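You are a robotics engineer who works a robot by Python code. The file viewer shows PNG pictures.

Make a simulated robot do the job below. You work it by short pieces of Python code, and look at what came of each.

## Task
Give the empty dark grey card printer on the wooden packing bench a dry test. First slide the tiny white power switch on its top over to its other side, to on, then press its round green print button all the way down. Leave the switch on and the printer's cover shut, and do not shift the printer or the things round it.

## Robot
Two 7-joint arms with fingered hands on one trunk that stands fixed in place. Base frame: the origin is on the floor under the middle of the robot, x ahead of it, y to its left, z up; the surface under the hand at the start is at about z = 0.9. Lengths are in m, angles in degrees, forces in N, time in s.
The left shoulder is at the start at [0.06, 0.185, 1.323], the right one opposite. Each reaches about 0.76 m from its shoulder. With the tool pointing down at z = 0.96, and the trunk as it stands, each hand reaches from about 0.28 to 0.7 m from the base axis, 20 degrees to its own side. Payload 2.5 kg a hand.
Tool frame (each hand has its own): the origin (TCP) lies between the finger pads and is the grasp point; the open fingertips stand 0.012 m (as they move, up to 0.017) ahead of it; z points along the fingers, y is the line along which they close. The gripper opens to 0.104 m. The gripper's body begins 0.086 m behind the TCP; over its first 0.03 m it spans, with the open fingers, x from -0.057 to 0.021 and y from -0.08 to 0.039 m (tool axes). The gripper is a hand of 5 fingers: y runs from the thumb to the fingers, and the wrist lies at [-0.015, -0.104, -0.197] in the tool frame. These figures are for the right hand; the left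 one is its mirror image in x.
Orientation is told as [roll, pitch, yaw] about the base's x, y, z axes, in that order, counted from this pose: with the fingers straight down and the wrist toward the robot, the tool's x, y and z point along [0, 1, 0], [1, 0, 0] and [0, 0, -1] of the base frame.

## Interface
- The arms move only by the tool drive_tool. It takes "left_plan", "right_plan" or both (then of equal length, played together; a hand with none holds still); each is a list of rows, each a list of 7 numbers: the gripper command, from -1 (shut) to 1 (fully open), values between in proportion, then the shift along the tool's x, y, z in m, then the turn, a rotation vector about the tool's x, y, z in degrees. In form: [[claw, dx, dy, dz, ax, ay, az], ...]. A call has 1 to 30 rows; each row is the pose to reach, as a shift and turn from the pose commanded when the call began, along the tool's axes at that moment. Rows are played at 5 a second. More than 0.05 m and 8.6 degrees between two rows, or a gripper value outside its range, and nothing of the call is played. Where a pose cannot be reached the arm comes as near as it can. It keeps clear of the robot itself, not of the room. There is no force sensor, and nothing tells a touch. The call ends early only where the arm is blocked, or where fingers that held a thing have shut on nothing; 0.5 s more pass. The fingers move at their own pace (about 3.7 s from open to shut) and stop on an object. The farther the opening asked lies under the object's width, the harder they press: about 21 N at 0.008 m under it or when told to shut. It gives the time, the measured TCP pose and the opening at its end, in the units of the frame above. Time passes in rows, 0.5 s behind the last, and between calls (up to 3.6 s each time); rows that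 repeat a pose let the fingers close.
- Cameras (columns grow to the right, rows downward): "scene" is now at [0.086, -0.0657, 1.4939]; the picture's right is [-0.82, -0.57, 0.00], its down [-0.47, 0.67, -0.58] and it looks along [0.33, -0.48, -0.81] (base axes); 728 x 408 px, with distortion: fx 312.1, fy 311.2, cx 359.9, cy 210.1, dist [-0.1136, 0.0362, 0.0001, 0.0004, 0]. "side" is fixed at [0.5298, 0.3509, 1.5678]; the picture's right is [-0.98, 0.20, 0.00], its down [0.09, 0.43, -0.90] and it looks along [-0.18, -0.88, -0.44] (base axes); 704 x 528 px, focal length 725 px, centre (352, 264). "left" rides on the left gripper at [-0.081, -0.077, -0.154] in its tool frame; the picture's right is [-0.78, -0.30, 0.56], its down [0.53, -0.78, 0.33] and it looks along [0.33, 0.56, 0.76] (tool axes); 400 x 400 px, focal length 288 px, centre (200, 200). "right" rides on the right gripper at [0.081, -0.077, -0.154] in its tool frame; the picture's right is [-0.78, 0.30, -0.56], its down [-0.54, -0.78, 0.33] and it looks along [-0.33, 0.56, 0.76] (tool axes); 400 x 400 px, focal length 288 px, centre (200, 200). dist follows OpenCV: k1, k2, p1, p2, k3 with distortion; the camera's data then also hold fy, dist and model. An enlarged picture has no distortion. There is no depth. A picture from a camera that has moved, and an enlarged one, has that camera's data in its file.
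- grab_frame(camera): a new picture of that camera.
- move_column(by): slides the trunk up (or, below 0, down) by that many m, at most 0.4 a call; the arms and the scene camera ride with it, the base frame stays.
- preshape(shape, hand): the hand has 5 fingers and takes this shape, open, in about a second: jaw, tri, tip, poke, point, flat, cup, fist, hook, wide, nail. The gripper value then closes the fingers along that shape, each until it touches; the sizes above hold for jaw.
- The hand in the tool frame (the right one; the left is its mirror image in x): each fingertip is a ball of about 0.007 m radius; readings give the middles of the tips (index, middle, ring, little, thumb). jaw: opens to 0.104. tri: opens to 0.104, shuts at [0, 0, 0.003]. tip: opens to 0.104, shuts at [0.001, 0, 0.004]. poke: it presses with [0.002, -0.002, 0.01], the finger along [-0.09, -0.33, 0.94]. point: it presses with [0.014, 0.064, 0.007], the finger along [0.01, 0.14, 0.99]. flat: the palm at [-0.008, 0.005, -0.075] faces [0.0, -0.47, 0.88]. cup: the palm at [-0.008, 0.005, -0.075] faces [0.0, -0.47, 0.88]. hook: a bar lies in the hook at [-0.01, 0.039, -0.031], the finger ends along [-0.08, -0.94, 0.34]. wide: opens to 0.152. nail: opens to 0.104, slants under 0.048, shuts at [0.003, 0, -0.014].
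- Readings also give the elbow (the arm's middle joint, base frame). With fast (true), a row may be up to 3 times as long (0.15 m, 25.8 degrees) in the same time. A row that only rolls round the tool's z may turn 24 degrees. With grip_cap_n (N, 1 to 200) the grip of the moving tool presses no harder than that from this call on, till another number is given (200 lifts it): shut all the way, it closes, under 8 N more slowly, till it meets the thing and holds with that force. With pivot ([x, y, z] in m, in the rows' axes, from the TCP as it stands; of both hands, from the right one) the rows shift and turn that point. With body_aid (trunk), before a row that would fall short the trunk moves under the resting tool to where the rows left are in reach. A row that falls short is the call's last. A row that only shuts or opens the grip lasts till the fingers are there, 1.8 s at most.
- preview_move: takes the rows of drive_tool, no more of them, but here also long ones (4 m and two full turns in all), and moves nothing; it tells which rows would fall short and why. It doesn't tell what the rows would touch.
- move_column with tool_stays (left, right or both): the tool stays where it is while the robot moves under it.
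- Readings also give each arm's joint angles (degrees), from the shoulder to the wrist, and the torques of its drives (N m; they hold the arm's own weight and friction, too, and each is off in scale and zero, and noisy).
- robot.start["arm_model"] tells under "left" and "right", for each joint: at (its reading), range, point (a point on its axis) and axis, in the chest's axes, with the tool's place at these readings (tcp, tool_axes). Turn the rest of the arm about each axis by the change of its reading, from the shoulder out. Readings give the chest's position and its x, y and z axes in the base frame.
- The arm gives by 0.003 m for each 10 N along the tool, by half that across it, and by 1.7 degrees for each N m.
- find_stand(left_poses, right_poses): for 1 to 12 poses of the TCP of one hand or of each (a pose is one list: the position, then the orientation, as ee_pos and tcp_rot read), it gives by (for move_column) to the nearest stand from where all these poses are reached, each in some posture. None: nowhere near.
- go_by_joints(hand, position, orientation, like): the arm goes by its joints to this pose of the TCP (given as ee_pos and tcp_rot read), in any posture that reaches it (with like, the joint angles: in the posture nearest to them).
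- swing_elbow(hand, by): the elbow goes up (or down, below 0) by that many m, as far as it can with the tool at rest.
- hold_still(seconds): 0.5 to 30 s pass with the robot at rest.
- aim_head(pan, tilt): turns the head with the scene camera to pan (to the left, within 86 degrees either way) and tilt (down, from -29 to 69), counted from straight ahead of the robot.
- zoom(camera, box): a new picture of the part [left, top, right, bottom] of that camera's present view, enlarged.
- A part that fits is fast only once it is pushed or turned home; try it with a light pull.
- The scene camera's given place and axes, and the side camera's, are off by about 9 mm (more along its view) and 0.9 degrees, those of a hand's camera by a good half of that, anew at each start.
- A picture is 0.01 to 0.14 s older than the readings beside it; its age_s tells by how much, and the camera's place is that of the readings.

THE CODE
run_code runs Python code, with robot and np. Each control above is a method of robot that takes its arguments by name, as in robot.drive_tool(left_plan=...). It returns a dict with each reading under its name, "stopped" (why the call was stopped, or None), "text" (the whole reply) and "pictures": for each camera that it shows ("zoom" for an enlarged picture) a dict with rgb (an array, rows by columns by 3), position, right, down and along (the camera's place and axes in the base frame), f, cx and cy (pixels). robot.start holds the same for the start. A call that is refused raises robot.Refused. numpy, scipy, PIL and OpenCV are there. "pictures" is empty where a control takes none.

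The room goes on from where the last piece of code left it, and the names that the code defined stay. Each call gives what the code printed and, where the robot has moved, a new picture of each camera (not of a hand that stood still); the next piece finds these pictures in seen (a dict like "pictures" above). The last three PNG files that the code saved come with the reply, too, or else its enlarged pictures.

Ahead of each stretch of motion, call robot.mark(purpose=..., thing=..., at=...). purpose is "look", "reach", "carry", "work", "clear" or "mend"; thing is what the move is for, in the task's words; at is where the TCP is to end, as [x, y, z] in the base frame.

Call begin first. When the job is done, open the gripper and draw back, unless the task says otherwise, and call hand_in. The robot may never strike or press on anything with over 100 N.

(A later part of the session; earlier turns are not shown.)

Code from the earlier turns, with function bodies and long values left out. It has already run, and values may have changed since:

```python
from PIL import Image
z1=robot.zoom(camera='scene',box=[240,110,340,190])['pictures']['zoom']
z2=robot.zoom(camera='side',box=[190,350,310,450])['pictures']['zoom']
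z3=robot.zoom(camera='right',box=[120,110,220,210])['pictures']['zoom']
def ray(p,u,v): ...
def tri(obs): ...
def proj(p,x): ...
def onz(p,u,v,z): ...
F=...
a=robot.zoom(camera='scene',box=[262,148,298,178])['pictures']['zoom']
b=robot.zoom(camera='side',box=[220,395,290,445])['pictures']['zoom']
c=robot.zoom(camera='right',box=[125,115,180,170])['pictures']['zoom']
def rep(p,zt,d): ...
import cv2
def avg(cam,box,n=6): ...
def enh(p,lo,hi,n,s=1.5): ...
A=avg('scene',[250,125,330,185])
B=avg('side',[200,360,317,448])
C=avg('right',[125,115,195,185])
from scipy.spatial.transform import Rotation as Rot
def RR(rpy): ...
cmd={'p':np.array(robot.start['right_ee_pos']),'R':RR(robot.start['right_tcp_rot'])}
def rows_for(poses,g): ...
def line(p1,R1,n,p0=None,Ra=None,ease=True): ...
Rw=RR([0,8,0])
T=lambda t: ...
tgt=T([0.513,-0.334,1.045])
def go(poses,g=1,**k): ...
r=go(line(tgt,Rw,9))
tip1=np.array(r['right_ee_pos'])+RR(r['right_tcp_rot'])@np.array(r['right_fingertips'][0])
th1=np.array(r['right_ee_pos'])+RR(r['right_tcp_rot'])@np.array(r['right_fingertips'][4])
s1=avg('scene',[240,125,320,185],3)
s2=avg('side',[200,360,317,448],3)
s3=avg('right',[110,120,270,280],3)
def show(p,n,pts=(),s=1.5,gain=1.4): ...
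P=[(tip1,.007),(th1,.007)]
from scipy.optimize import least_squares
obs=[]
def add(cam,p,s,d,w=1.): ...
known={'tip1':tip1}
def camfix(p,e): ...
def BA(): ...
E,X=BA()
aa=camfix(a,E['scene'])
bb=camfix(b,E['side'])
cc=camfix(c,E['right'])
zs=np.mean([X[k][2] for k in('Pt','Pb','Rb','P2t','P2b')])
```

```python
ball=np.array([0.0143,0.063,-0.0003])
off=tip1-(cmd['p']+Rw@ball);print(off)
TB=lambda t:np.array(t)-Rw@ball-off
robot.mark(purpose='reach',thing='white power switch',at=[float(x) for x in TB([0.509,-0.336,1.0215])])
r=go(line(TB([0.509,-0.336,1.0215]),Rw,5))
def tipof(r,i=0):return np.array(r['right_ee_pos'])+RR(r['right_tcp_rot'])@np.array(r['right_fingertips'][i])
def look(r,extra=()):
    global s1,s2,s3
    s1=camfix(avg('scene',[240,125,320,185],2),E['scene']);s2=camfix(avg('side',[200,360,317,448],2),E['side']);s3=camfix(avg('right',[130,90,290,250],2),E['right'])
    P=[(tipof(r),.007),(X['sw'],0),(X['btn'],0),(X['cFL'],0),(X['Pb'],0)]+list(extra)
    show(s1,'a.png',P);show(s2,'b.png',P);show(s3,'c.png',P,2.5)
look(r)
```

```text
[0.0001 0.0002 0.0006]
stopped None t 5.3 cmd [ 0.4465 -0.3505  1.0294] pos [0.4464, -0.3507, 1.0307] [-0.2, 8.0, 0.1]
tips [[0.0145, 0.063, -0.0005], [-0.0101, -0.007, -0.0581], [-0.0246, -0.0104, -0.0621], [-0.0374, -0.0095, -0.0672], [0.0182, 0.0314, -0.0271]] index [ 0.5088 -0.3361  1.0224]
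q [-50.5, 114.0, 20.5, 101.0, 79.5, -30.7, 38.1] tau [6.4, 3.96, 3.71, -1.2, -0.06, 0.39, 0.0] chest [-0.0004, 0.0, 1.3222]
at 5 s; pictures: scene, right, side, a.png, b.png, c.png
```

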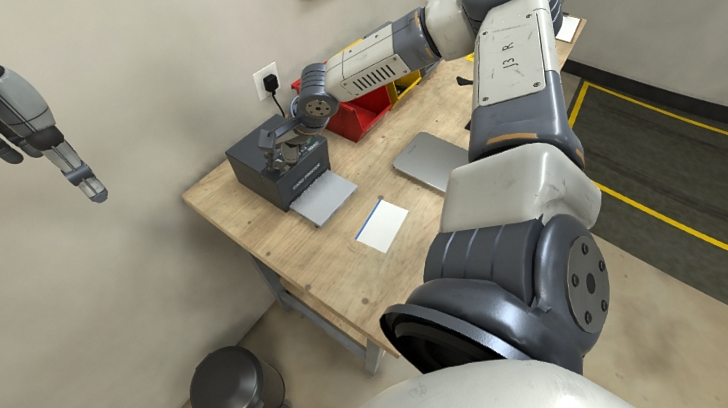

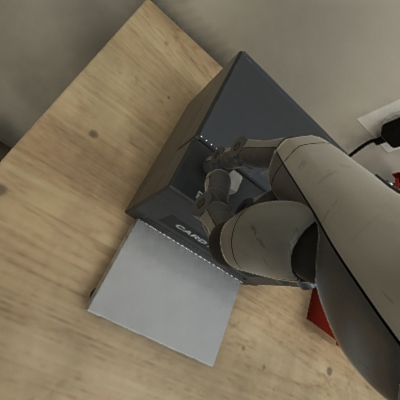

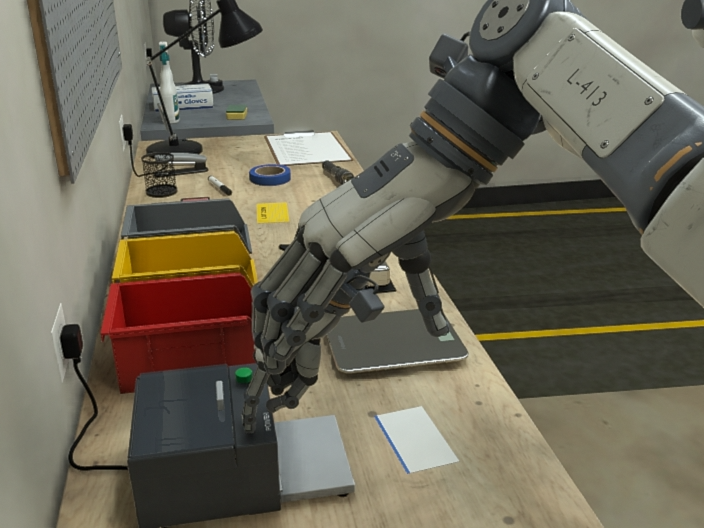

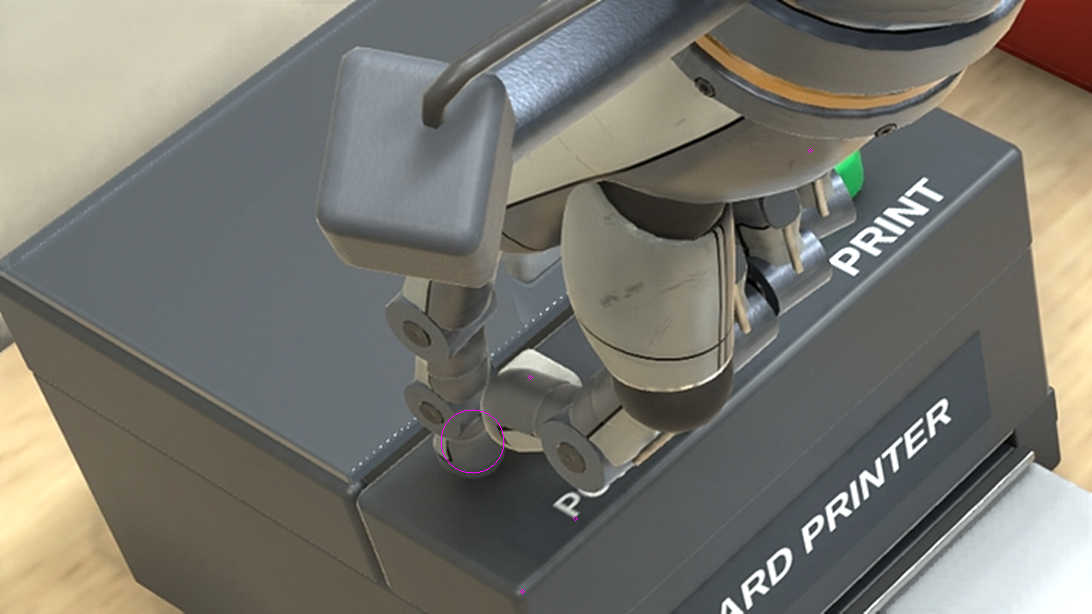

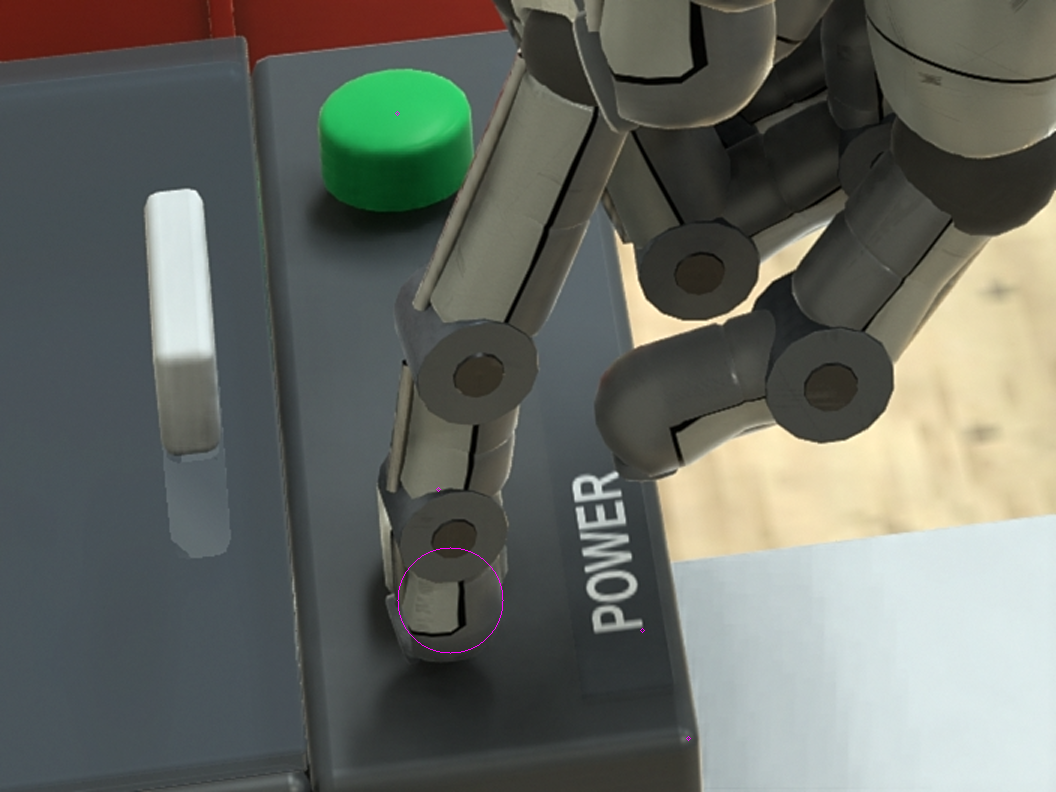

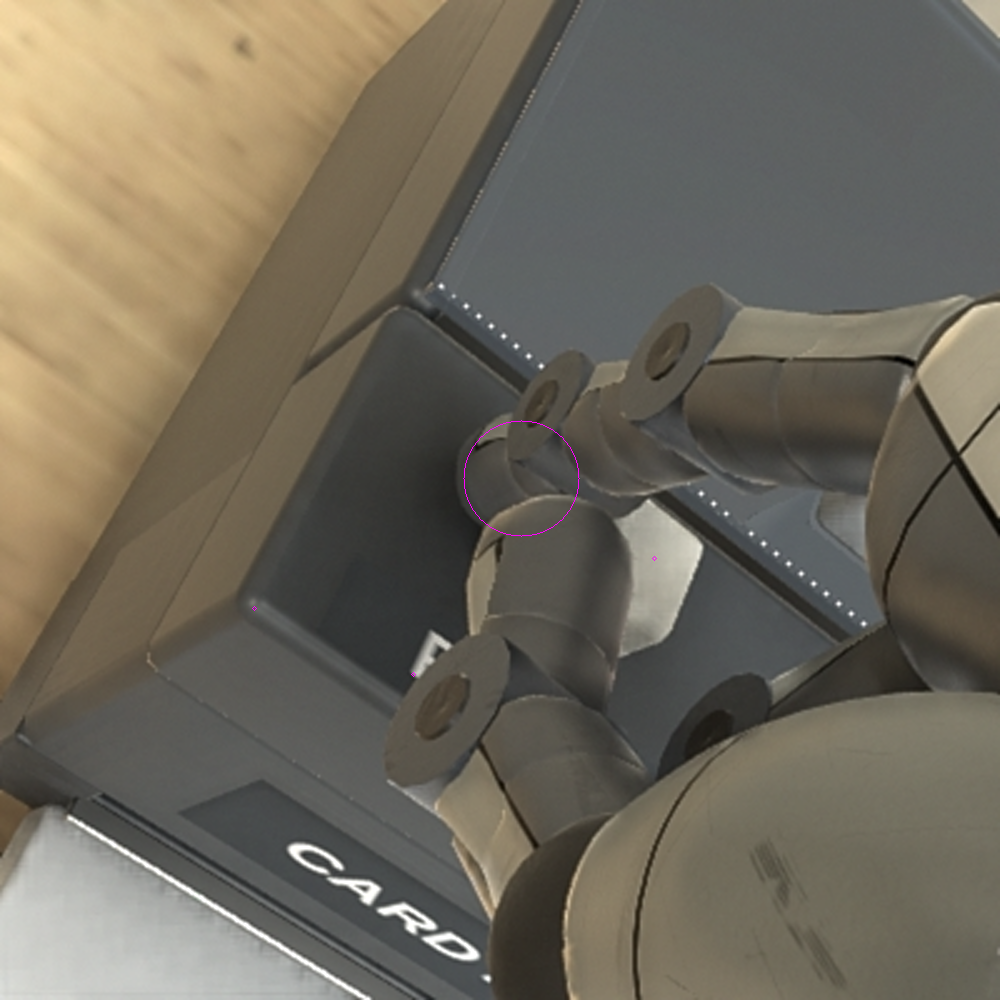

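```python
print('corner before',onz(s3,704/2.5,545/2.5,1.025),onz(s3,252/2.5,604/2.5,1.010))
robot.mark(purpose='work',thing='white power switch',at=[float(x) for x in TB([0.509,-0.354,1.021])])
r=go(line(TB([0.509,-0.3465,1.021]),Rw,5,ease=False))
look(r)
```

```text
corner before [ 0.5157 -0.361   1.025 ] [ 0.4808 -0.3172  1.01  ]
stopped None t 6.7 cmd [ 0.4465 -0.361   1.0289] pos [0.4459, -0.3608, 1.0292] [-0.2, 8.0, 0.2]
tips [[0.0152, 0.0631, -0.0002], [-0.0101, -0.007, -0.0581], [-0.0246, -0.0104, -0.0621], [-0.0374, -0.0095, -0.0672], [0.0182, 0.0314, -0.0271]] index [ 0.5084 -0.3454  1.0206]
q [-50.2, 112.9, 20.1, 99.3, 82.3, -30.4, 33.5] tau [6.55, 3.82, 3.54, -1.77, -0.29, 0.25, 0.14] chest [-0.0003, 0.0001, 1.3222]
at 7 s; pictures: scene, right, side, a.png, b.png, c.png
```

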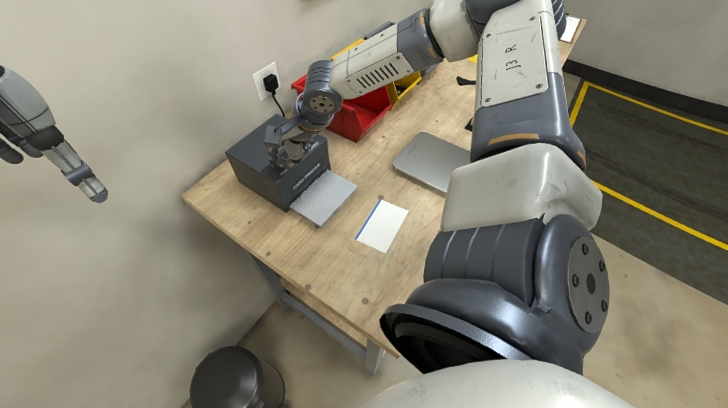

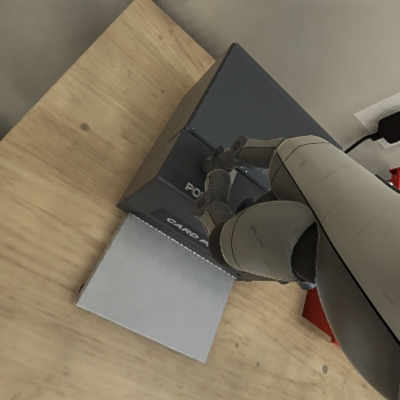

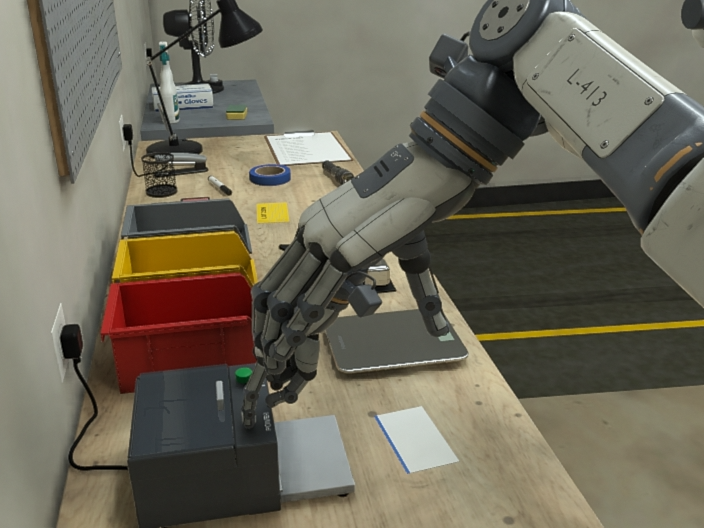

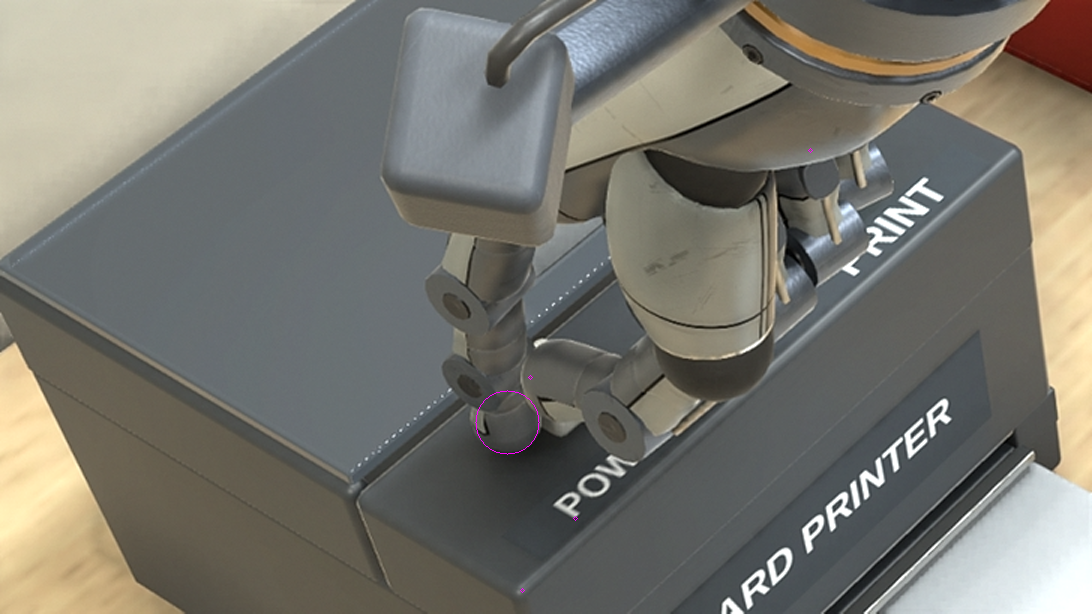

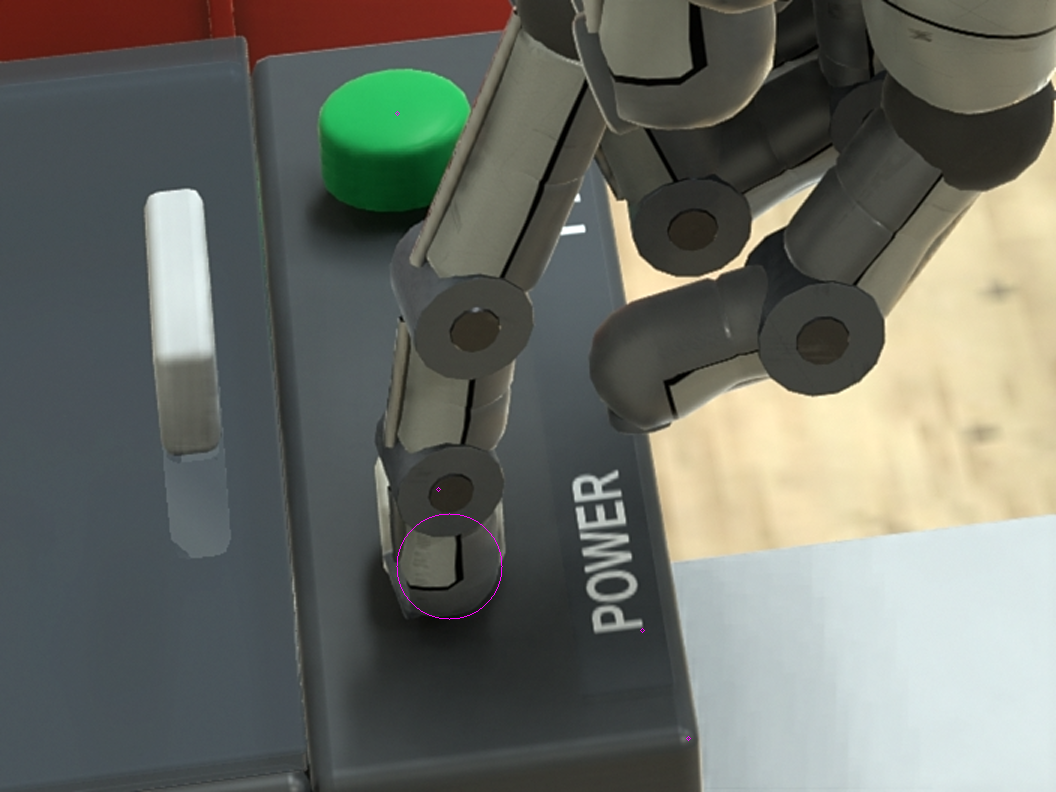

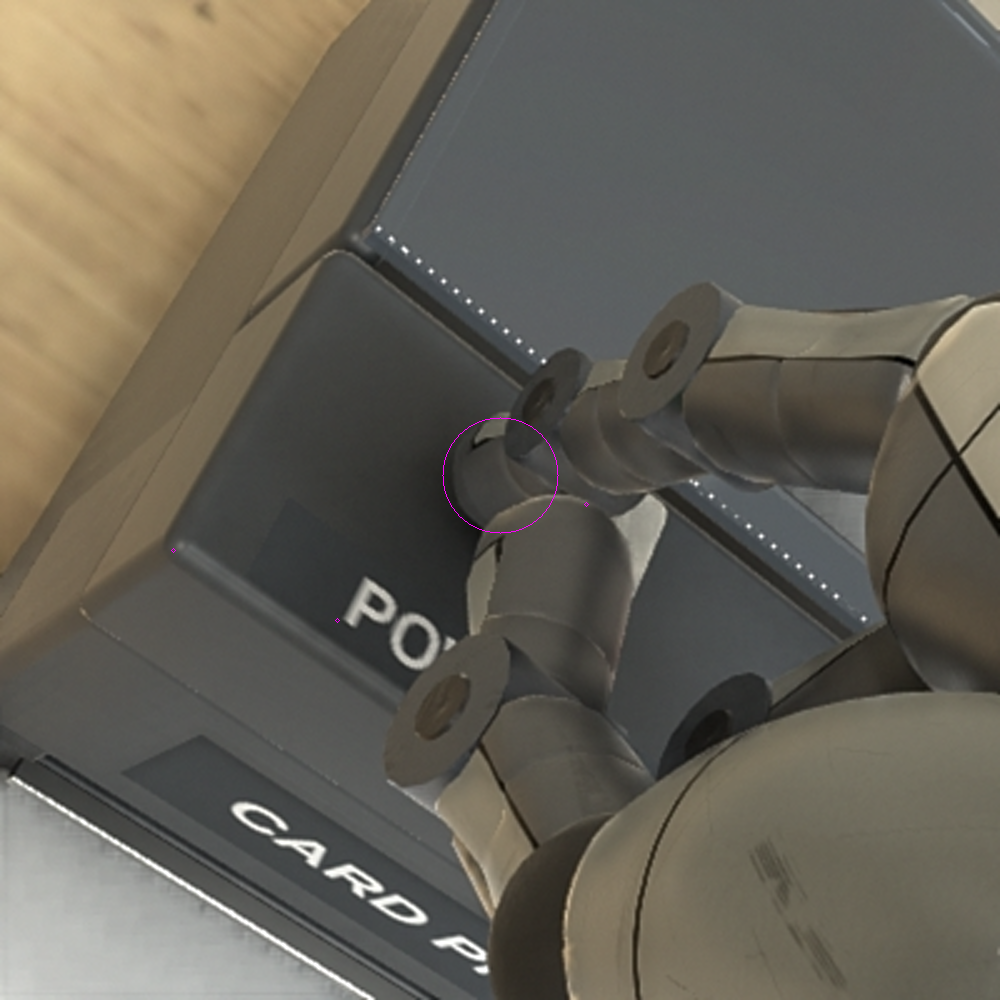

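```python
print('corner now',onz(s3,667/2.5,510/2.5,1.025),onz(s3,177/2.5,547/2.5,1.010))
r=go(line(TB([0.5092,-0.354,1.0212]),Rw,4,ease=False))
look(r)
```

```text
corner now [ 0.5162 -0.3655  1.025 ] [ 0.4812 -0.3178  1.01  ]
stopped None t 8.0 cmd [ 0.4467 -0.3685  1.0291] pos [0.4455, -0.3684, 1.0291] [-0.2, 8.0, 0.3]
tips [[0.013, 0.0626, 0.0001], [-0.0101, -0.007, -0.0581], [-0.0246, -0.0104, -0.0621], [-0.0374, -0.0095, -0.0672], [0.0182, 0.0314, -0.0271]] index [ 0.5074 -0.3551  1.0202]
q [-50.2, 112.3, 20.1, 98.2, 84.0, -30.3, 30.9] tau [6.06, 3.85, 3.54, -1.76, -0.26, 0.33, 0.09] chest [-0.0004, 0.0002, 1.3222]
at 8 s; pictures: scene, right, side, a.png, b.png, c.png
```

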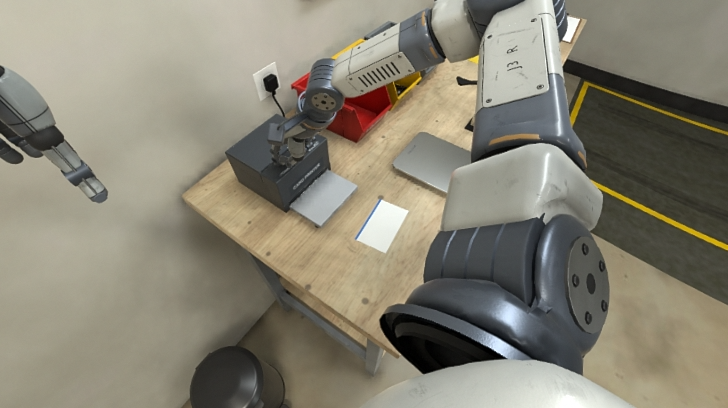

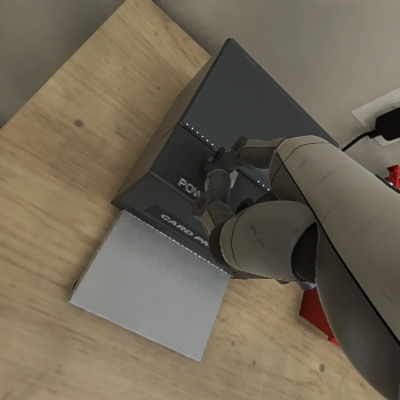

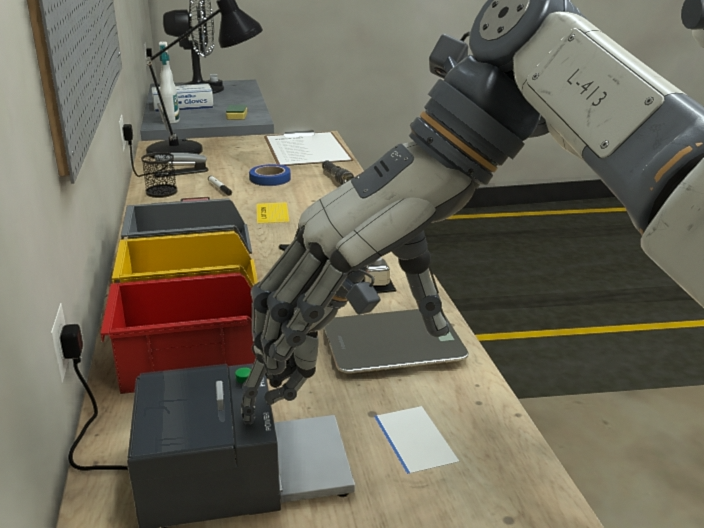

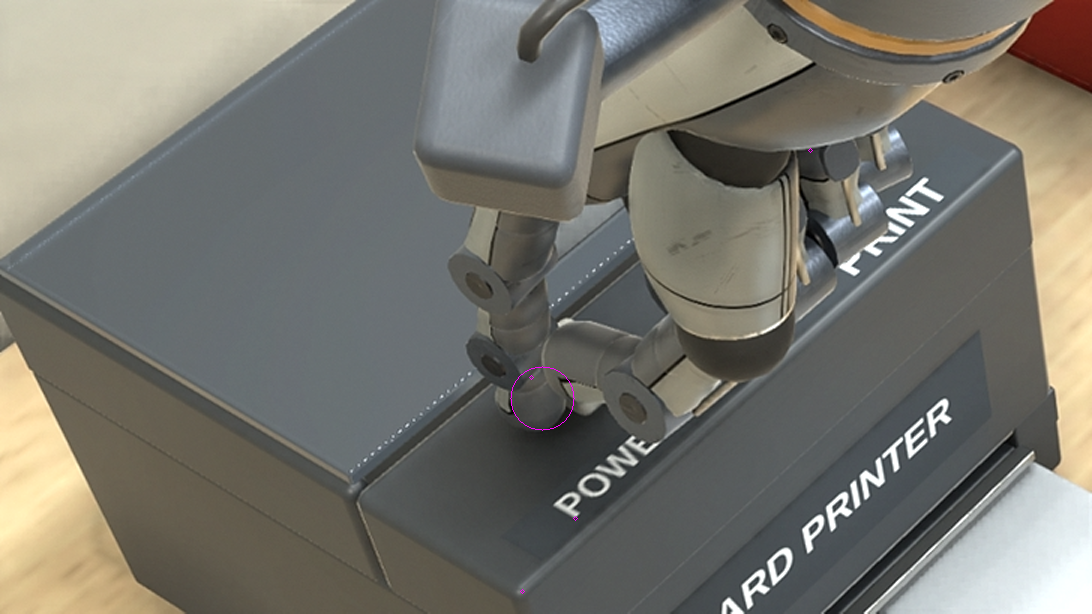

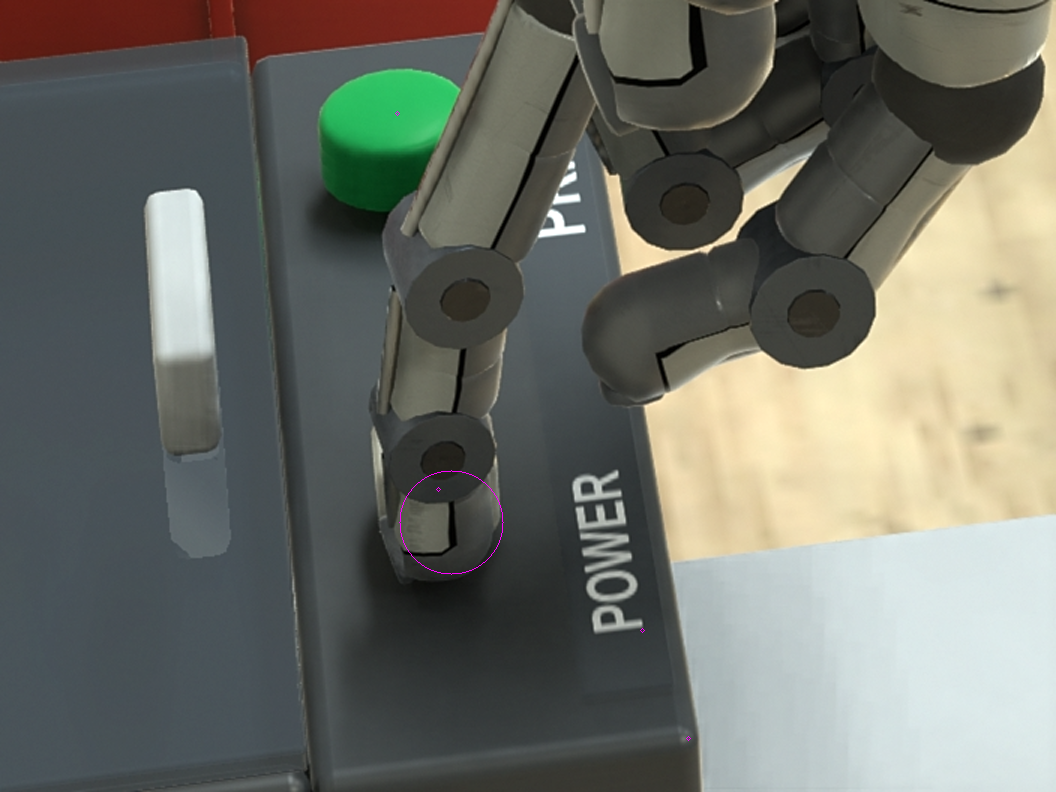

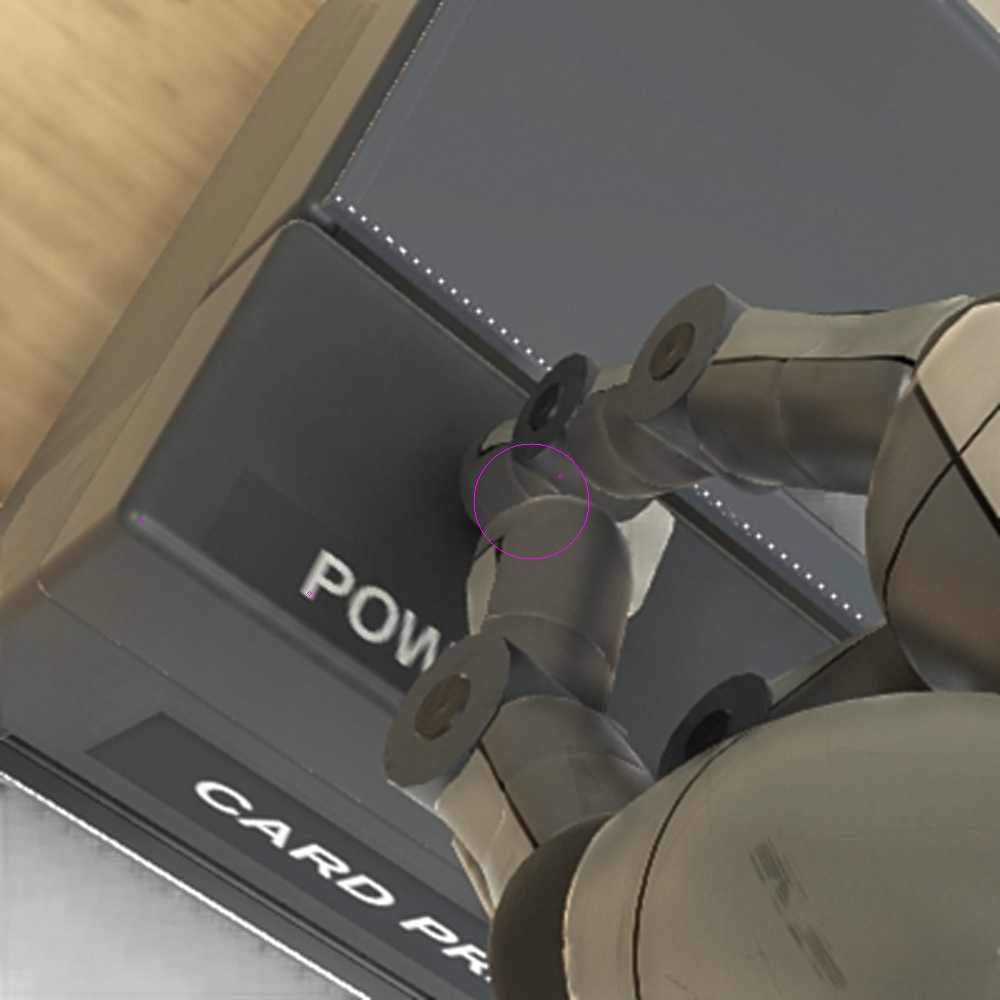

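```python
print('corner now',onz(s3,674/2.5,517/2.5,1.025),onz(s3,133/2.5,516/2.5,1.010))
print('scene corner',[onz(s1,u/1.5,v/1.5,1.0125) for u,v in((545,447),(562,436),(588,416))])
r=go(line(TB([0.5095,-0.3572,1.0214]),Rw,2,ease=False))
look(r)
```

```text
corner now [ 0.515  -0.3712  1.025 ] [ 0.4805 -0.3165  1.01  ]
scene corner [array([ 0.5035, -0.3493,  1.0125]), array([ 0.5027, -0.3538,  1.0125]), array([ 0.5022, -0.3614,  1.0125])]
stopped None t 8.9 cmd [ 0.447  -0.3717  1.0293] pos [0.4471, -0.371, 1.0282] [-0.2, 7.9, 0.3]
tips [[0.0146, 0.0628, 0.0012], [-0.0101, -0.007, -0.0581], [-0.0246, -0.0104, -0.0621], [-0.0374, -0.0095, -0.0672], [0.0182, 0.0314, -0.0271]] index [ 0.5091 -0.3561  1.0183]
q [-50.2, 112.0, 20.2, 97.6, 84.9, -30.2, 29.5] tau [6.8, 3.32, 3.6, -1.57, -0.36, 0.22, 0.16] chest [-0.0005, 0.0002, 1.3222]
at 9 s; pictures: scene, right, side, a.png, b.png, c.png
```

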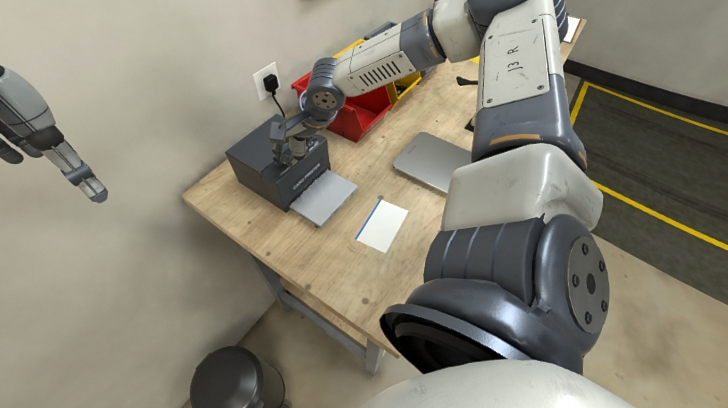

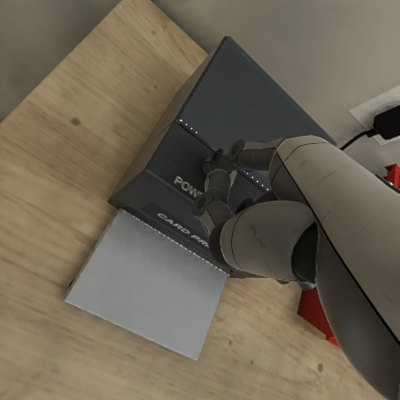

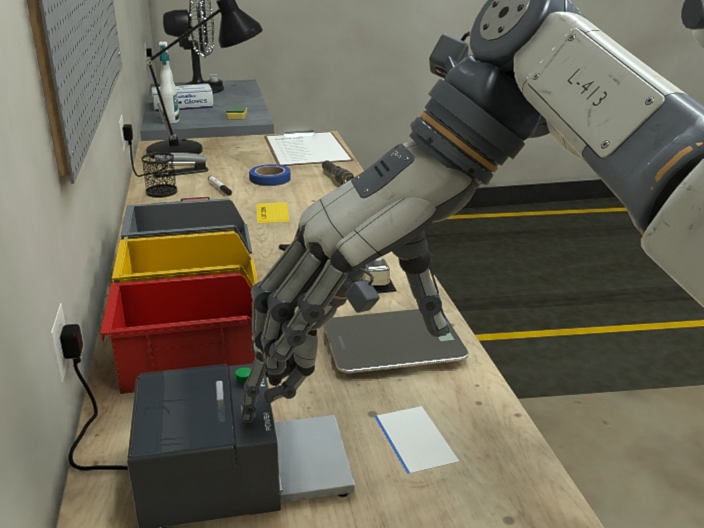

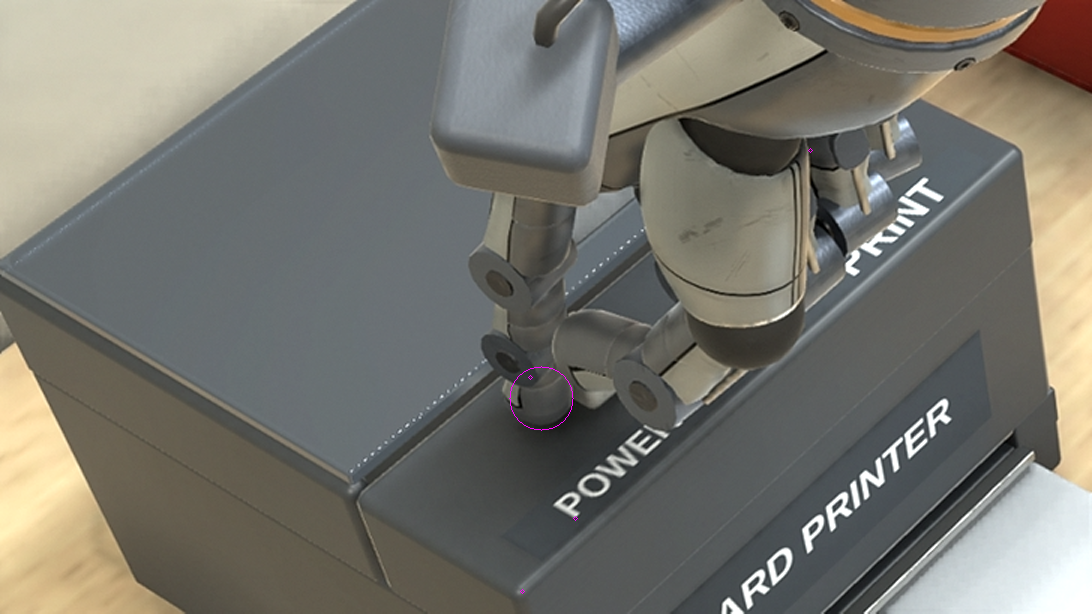

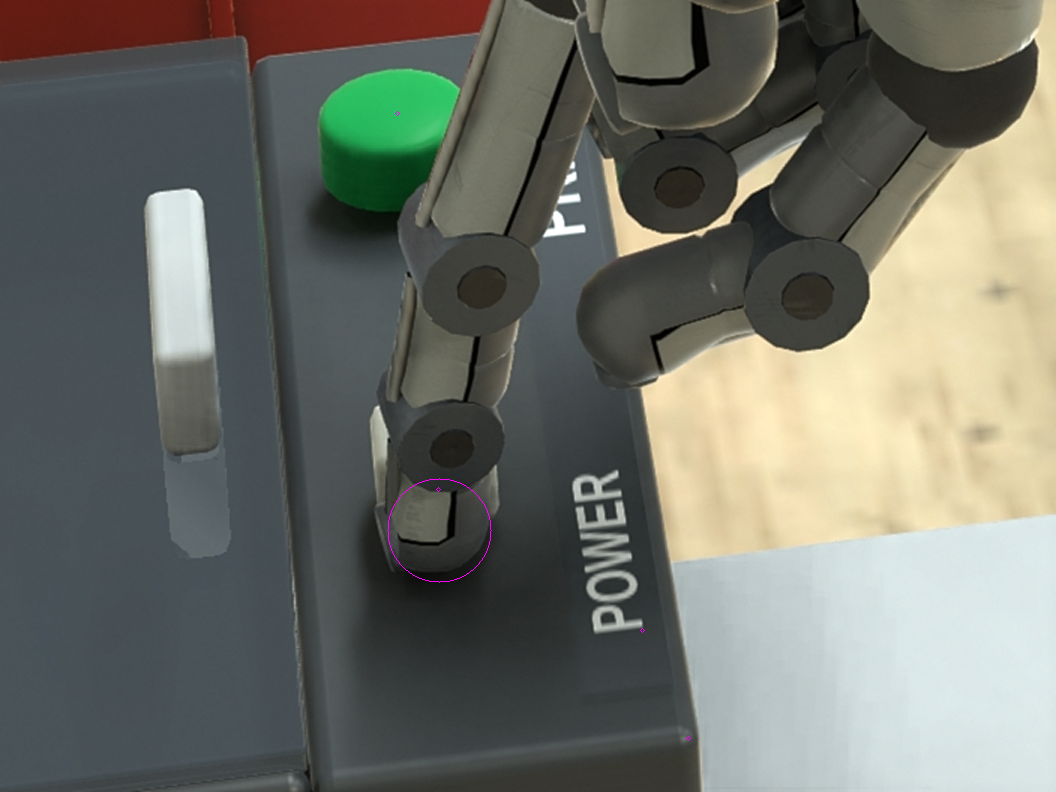

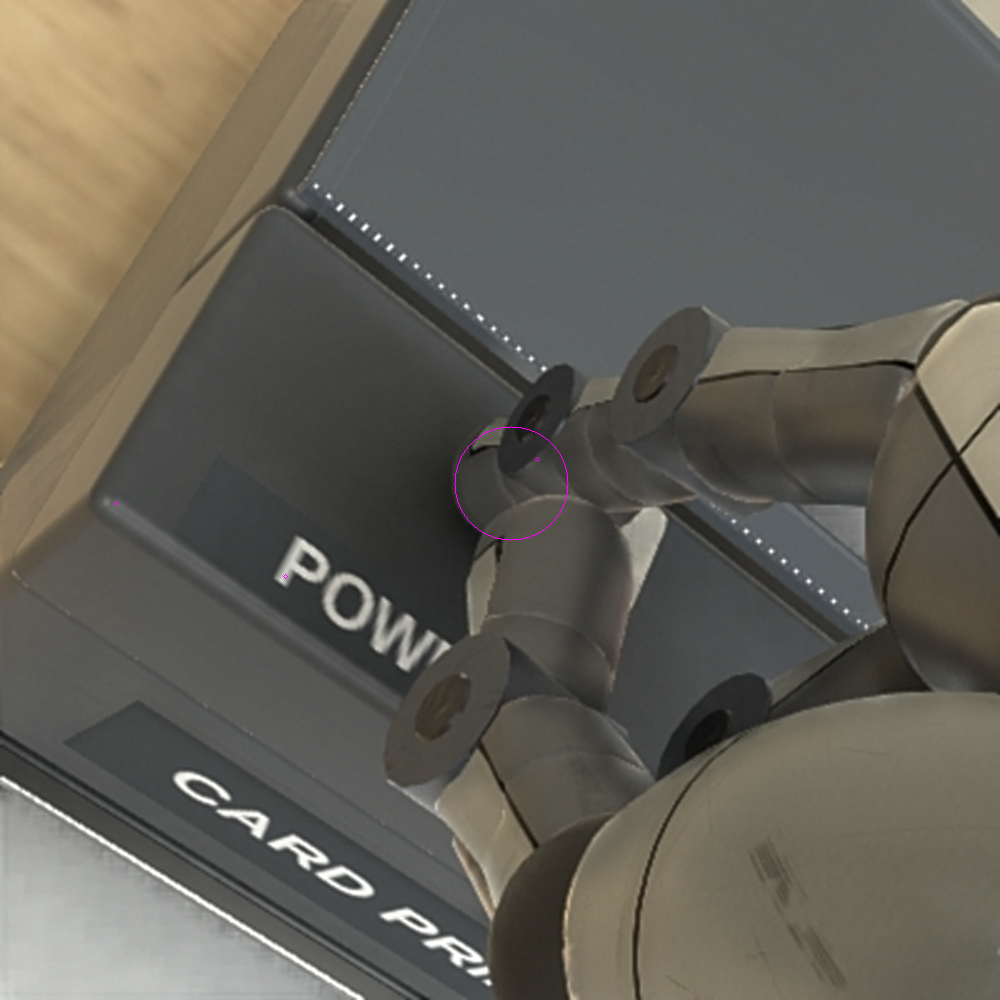

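```python
print('scene corner',onz(s1,595/1.5,410/1.5,1.0125))
prev=(s1,s2,s3)
r=go(line(TB([0.5092,-0.360,1.022]),Rw,2,ease=False))
look(r)
```

```text
scene corner [ 0.5021 -0.3636  1.0125]
stopped None t 9.8 cmd [ 0.4467 -0.3745  1.0299] pos [0.4455, -0.3724, 1.0294] [-0.2, 8.2, 0.4]
tips [[0.0147, 0.0634, -0.0003], [-0.0101, -0.007, -0.0581], [-0.0246, -0.0104, -0.0621], [-0.0374, -0.0095, -0.0672], [0.0182, 0.0314, -0.0271]] index [ 0.5082 -0.3573  1.0206]
q [-49.9, 111.7, 20.2, 97.3, 86.1, -30.6, 27.9] tau [6.64, 3.21, 3.55, -2.87, -0.39, 0.25, 0.14] chest [-0.0003, 0.0004, 1.3222]
at 10 s; pictures: scene, side, a.png, b.png, c.png
```

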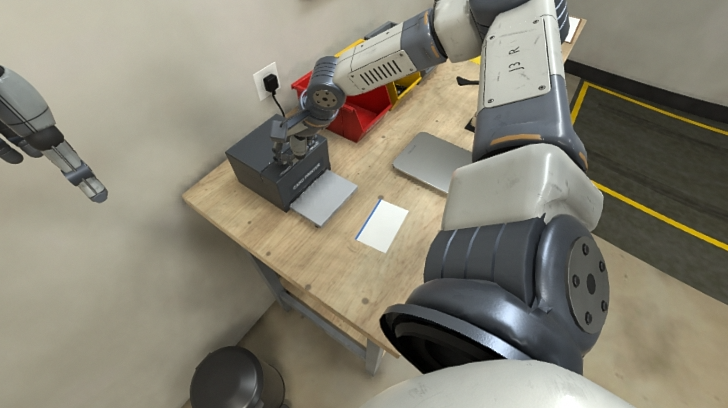

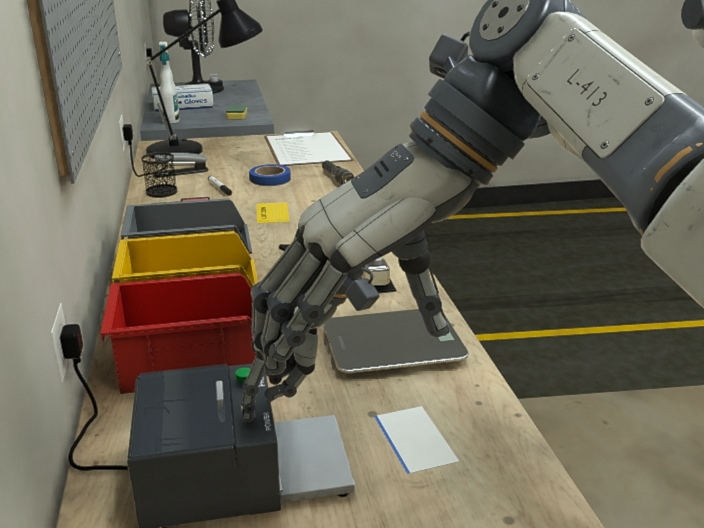

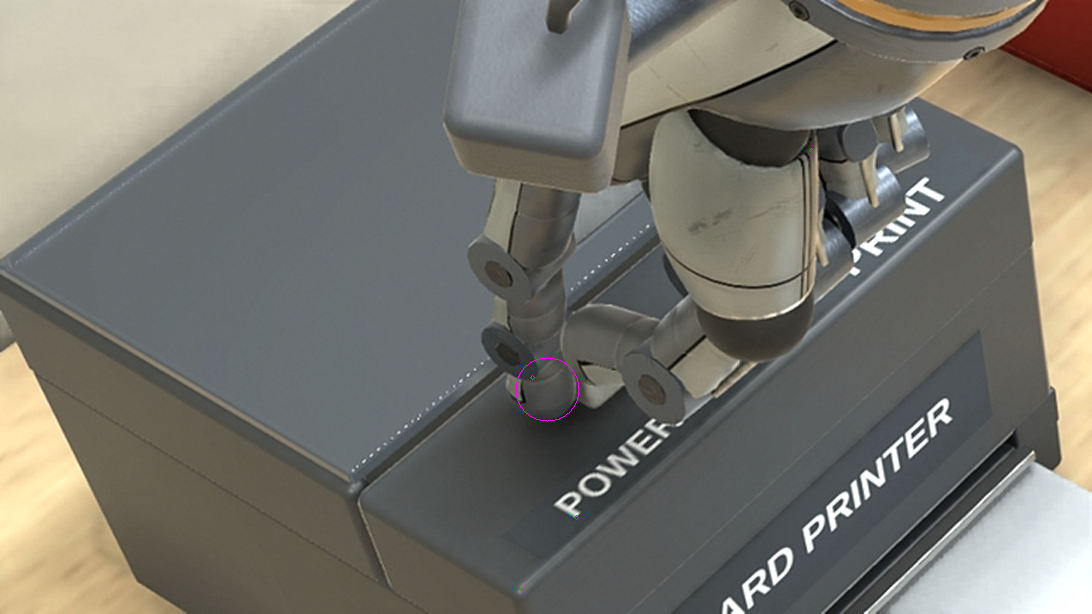

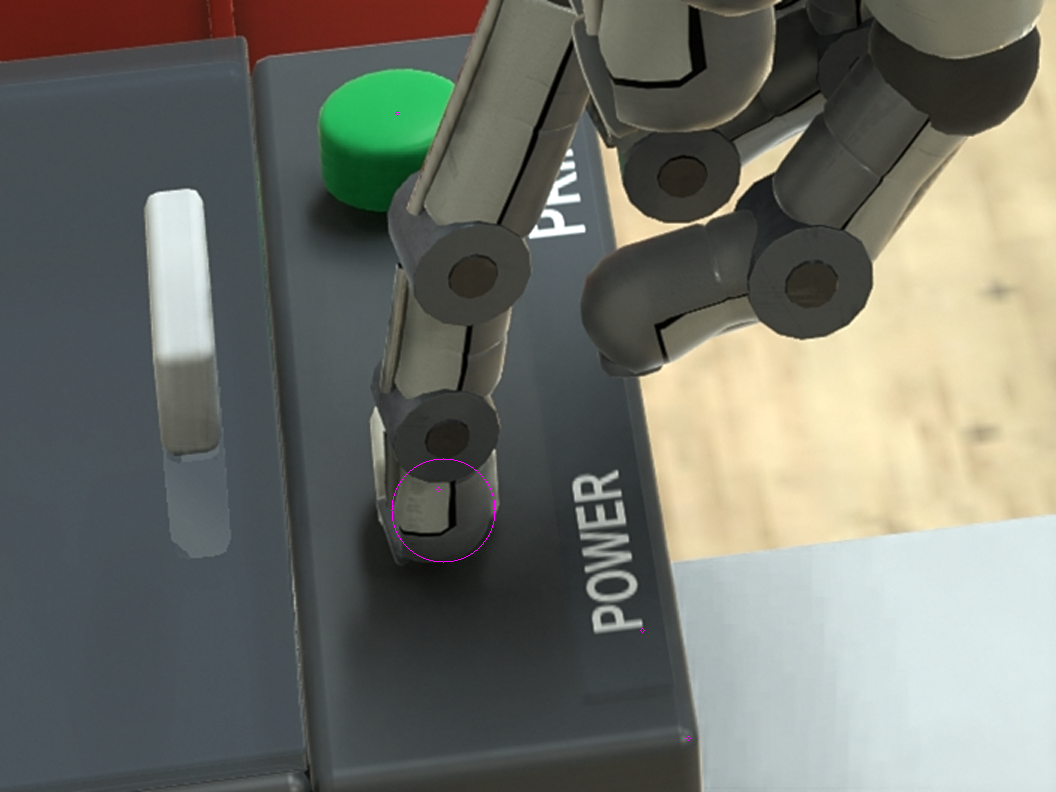

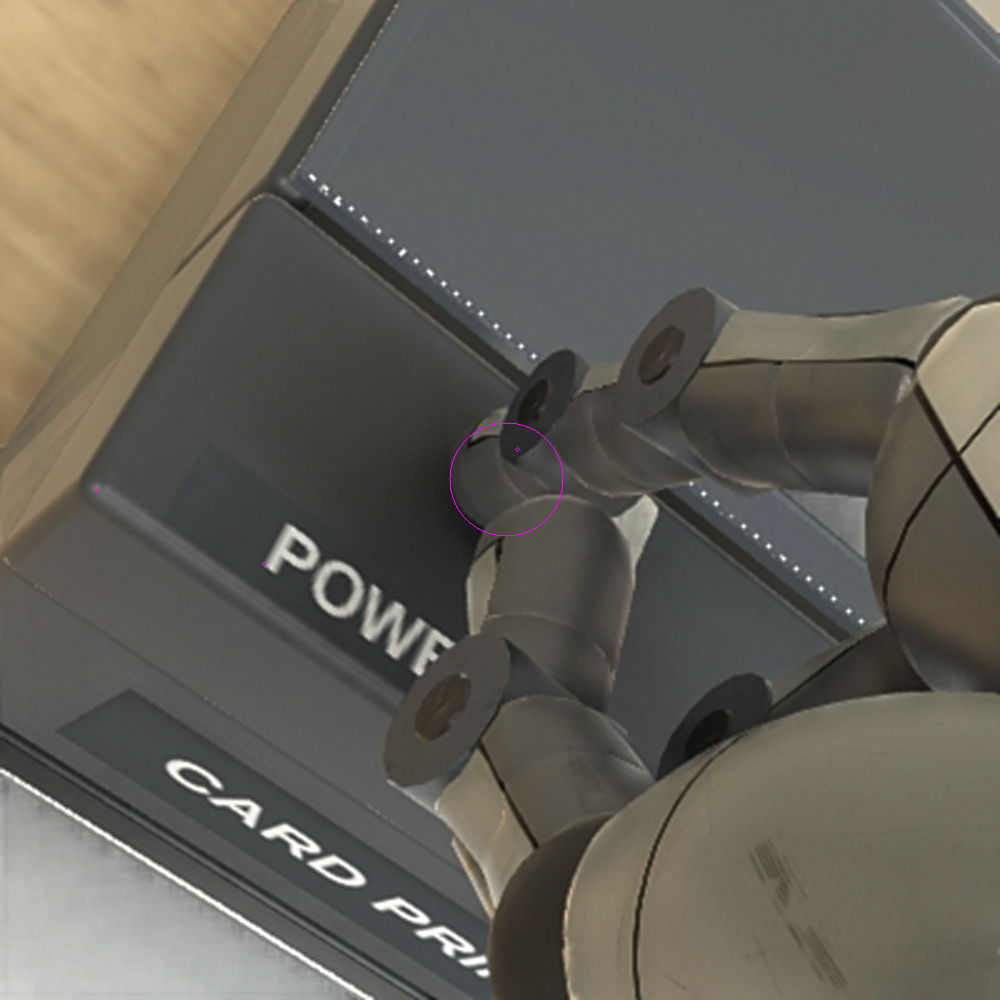

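```python
robot.mark(purpose='reach',thing='green print button',at=[float(x) for x in TB([0.5085,-0.445,1.036])])
path=[[0.509,-0.354,1.023],[0.509,-0.352,1.032],[0.509,-0.355,1.044],[0.509,-0.370,1.052],[0.509,-0.395,1.055],[0.5087,-0.420,1.053],[0.5085,-0.438,1.048],[0.5085,-0.445,1.041],[0.5085,-0.445,1.036]]
r=go([(TB(p),Rw) for p in path])
def look(r,extra=()):
    global s1,s2,s3
    s1=camfix(avg('scene',[260,115,340,175],2),E['scene']);s2=camfix(avg('side',[190,345,307,433],2),E['side']);s3=camfix(avg('right',[130,90,290,250],2),E['right'])
    P=[(tipof(r),.007),(X['sw'],0),(X['btn'],0),(X['cFL'],0),(X['Pb'],0)]+list(extra)
    show(s1,'a.png',P);show(s2,'b.png',P);show(s3,'c.png',P,2.5)
look(r)
```

```text
stopped None t 12.0 cmd [ 0.446  -0.4595  1.0439] pos [0.4473, -0.4594, 1.0443] [-0.3, 8.1, 0.0]
tips [[0.0131, 0.0614, -0.0001], [-0.0101, -0.007, -0.0581], [-0.0246, -0.0104, -0.0621], [-0.0374, -0.0095, -0.0672], [0.0182, 0.0314, -0.0271]] index [ 0.5081 -0.4463  1.0357]
q [-51.1, 105.7, 24.6, 80.7, 107.7, -36.1, -4.5] tau [6.28, 4.22, 3.61, -0.82, 0.0, 0.59, 0.13] chest [-0.0004, 0.0, 1.3222]
at 12 s; pictures: scene, right, side, a.png, b.png, c.png
```

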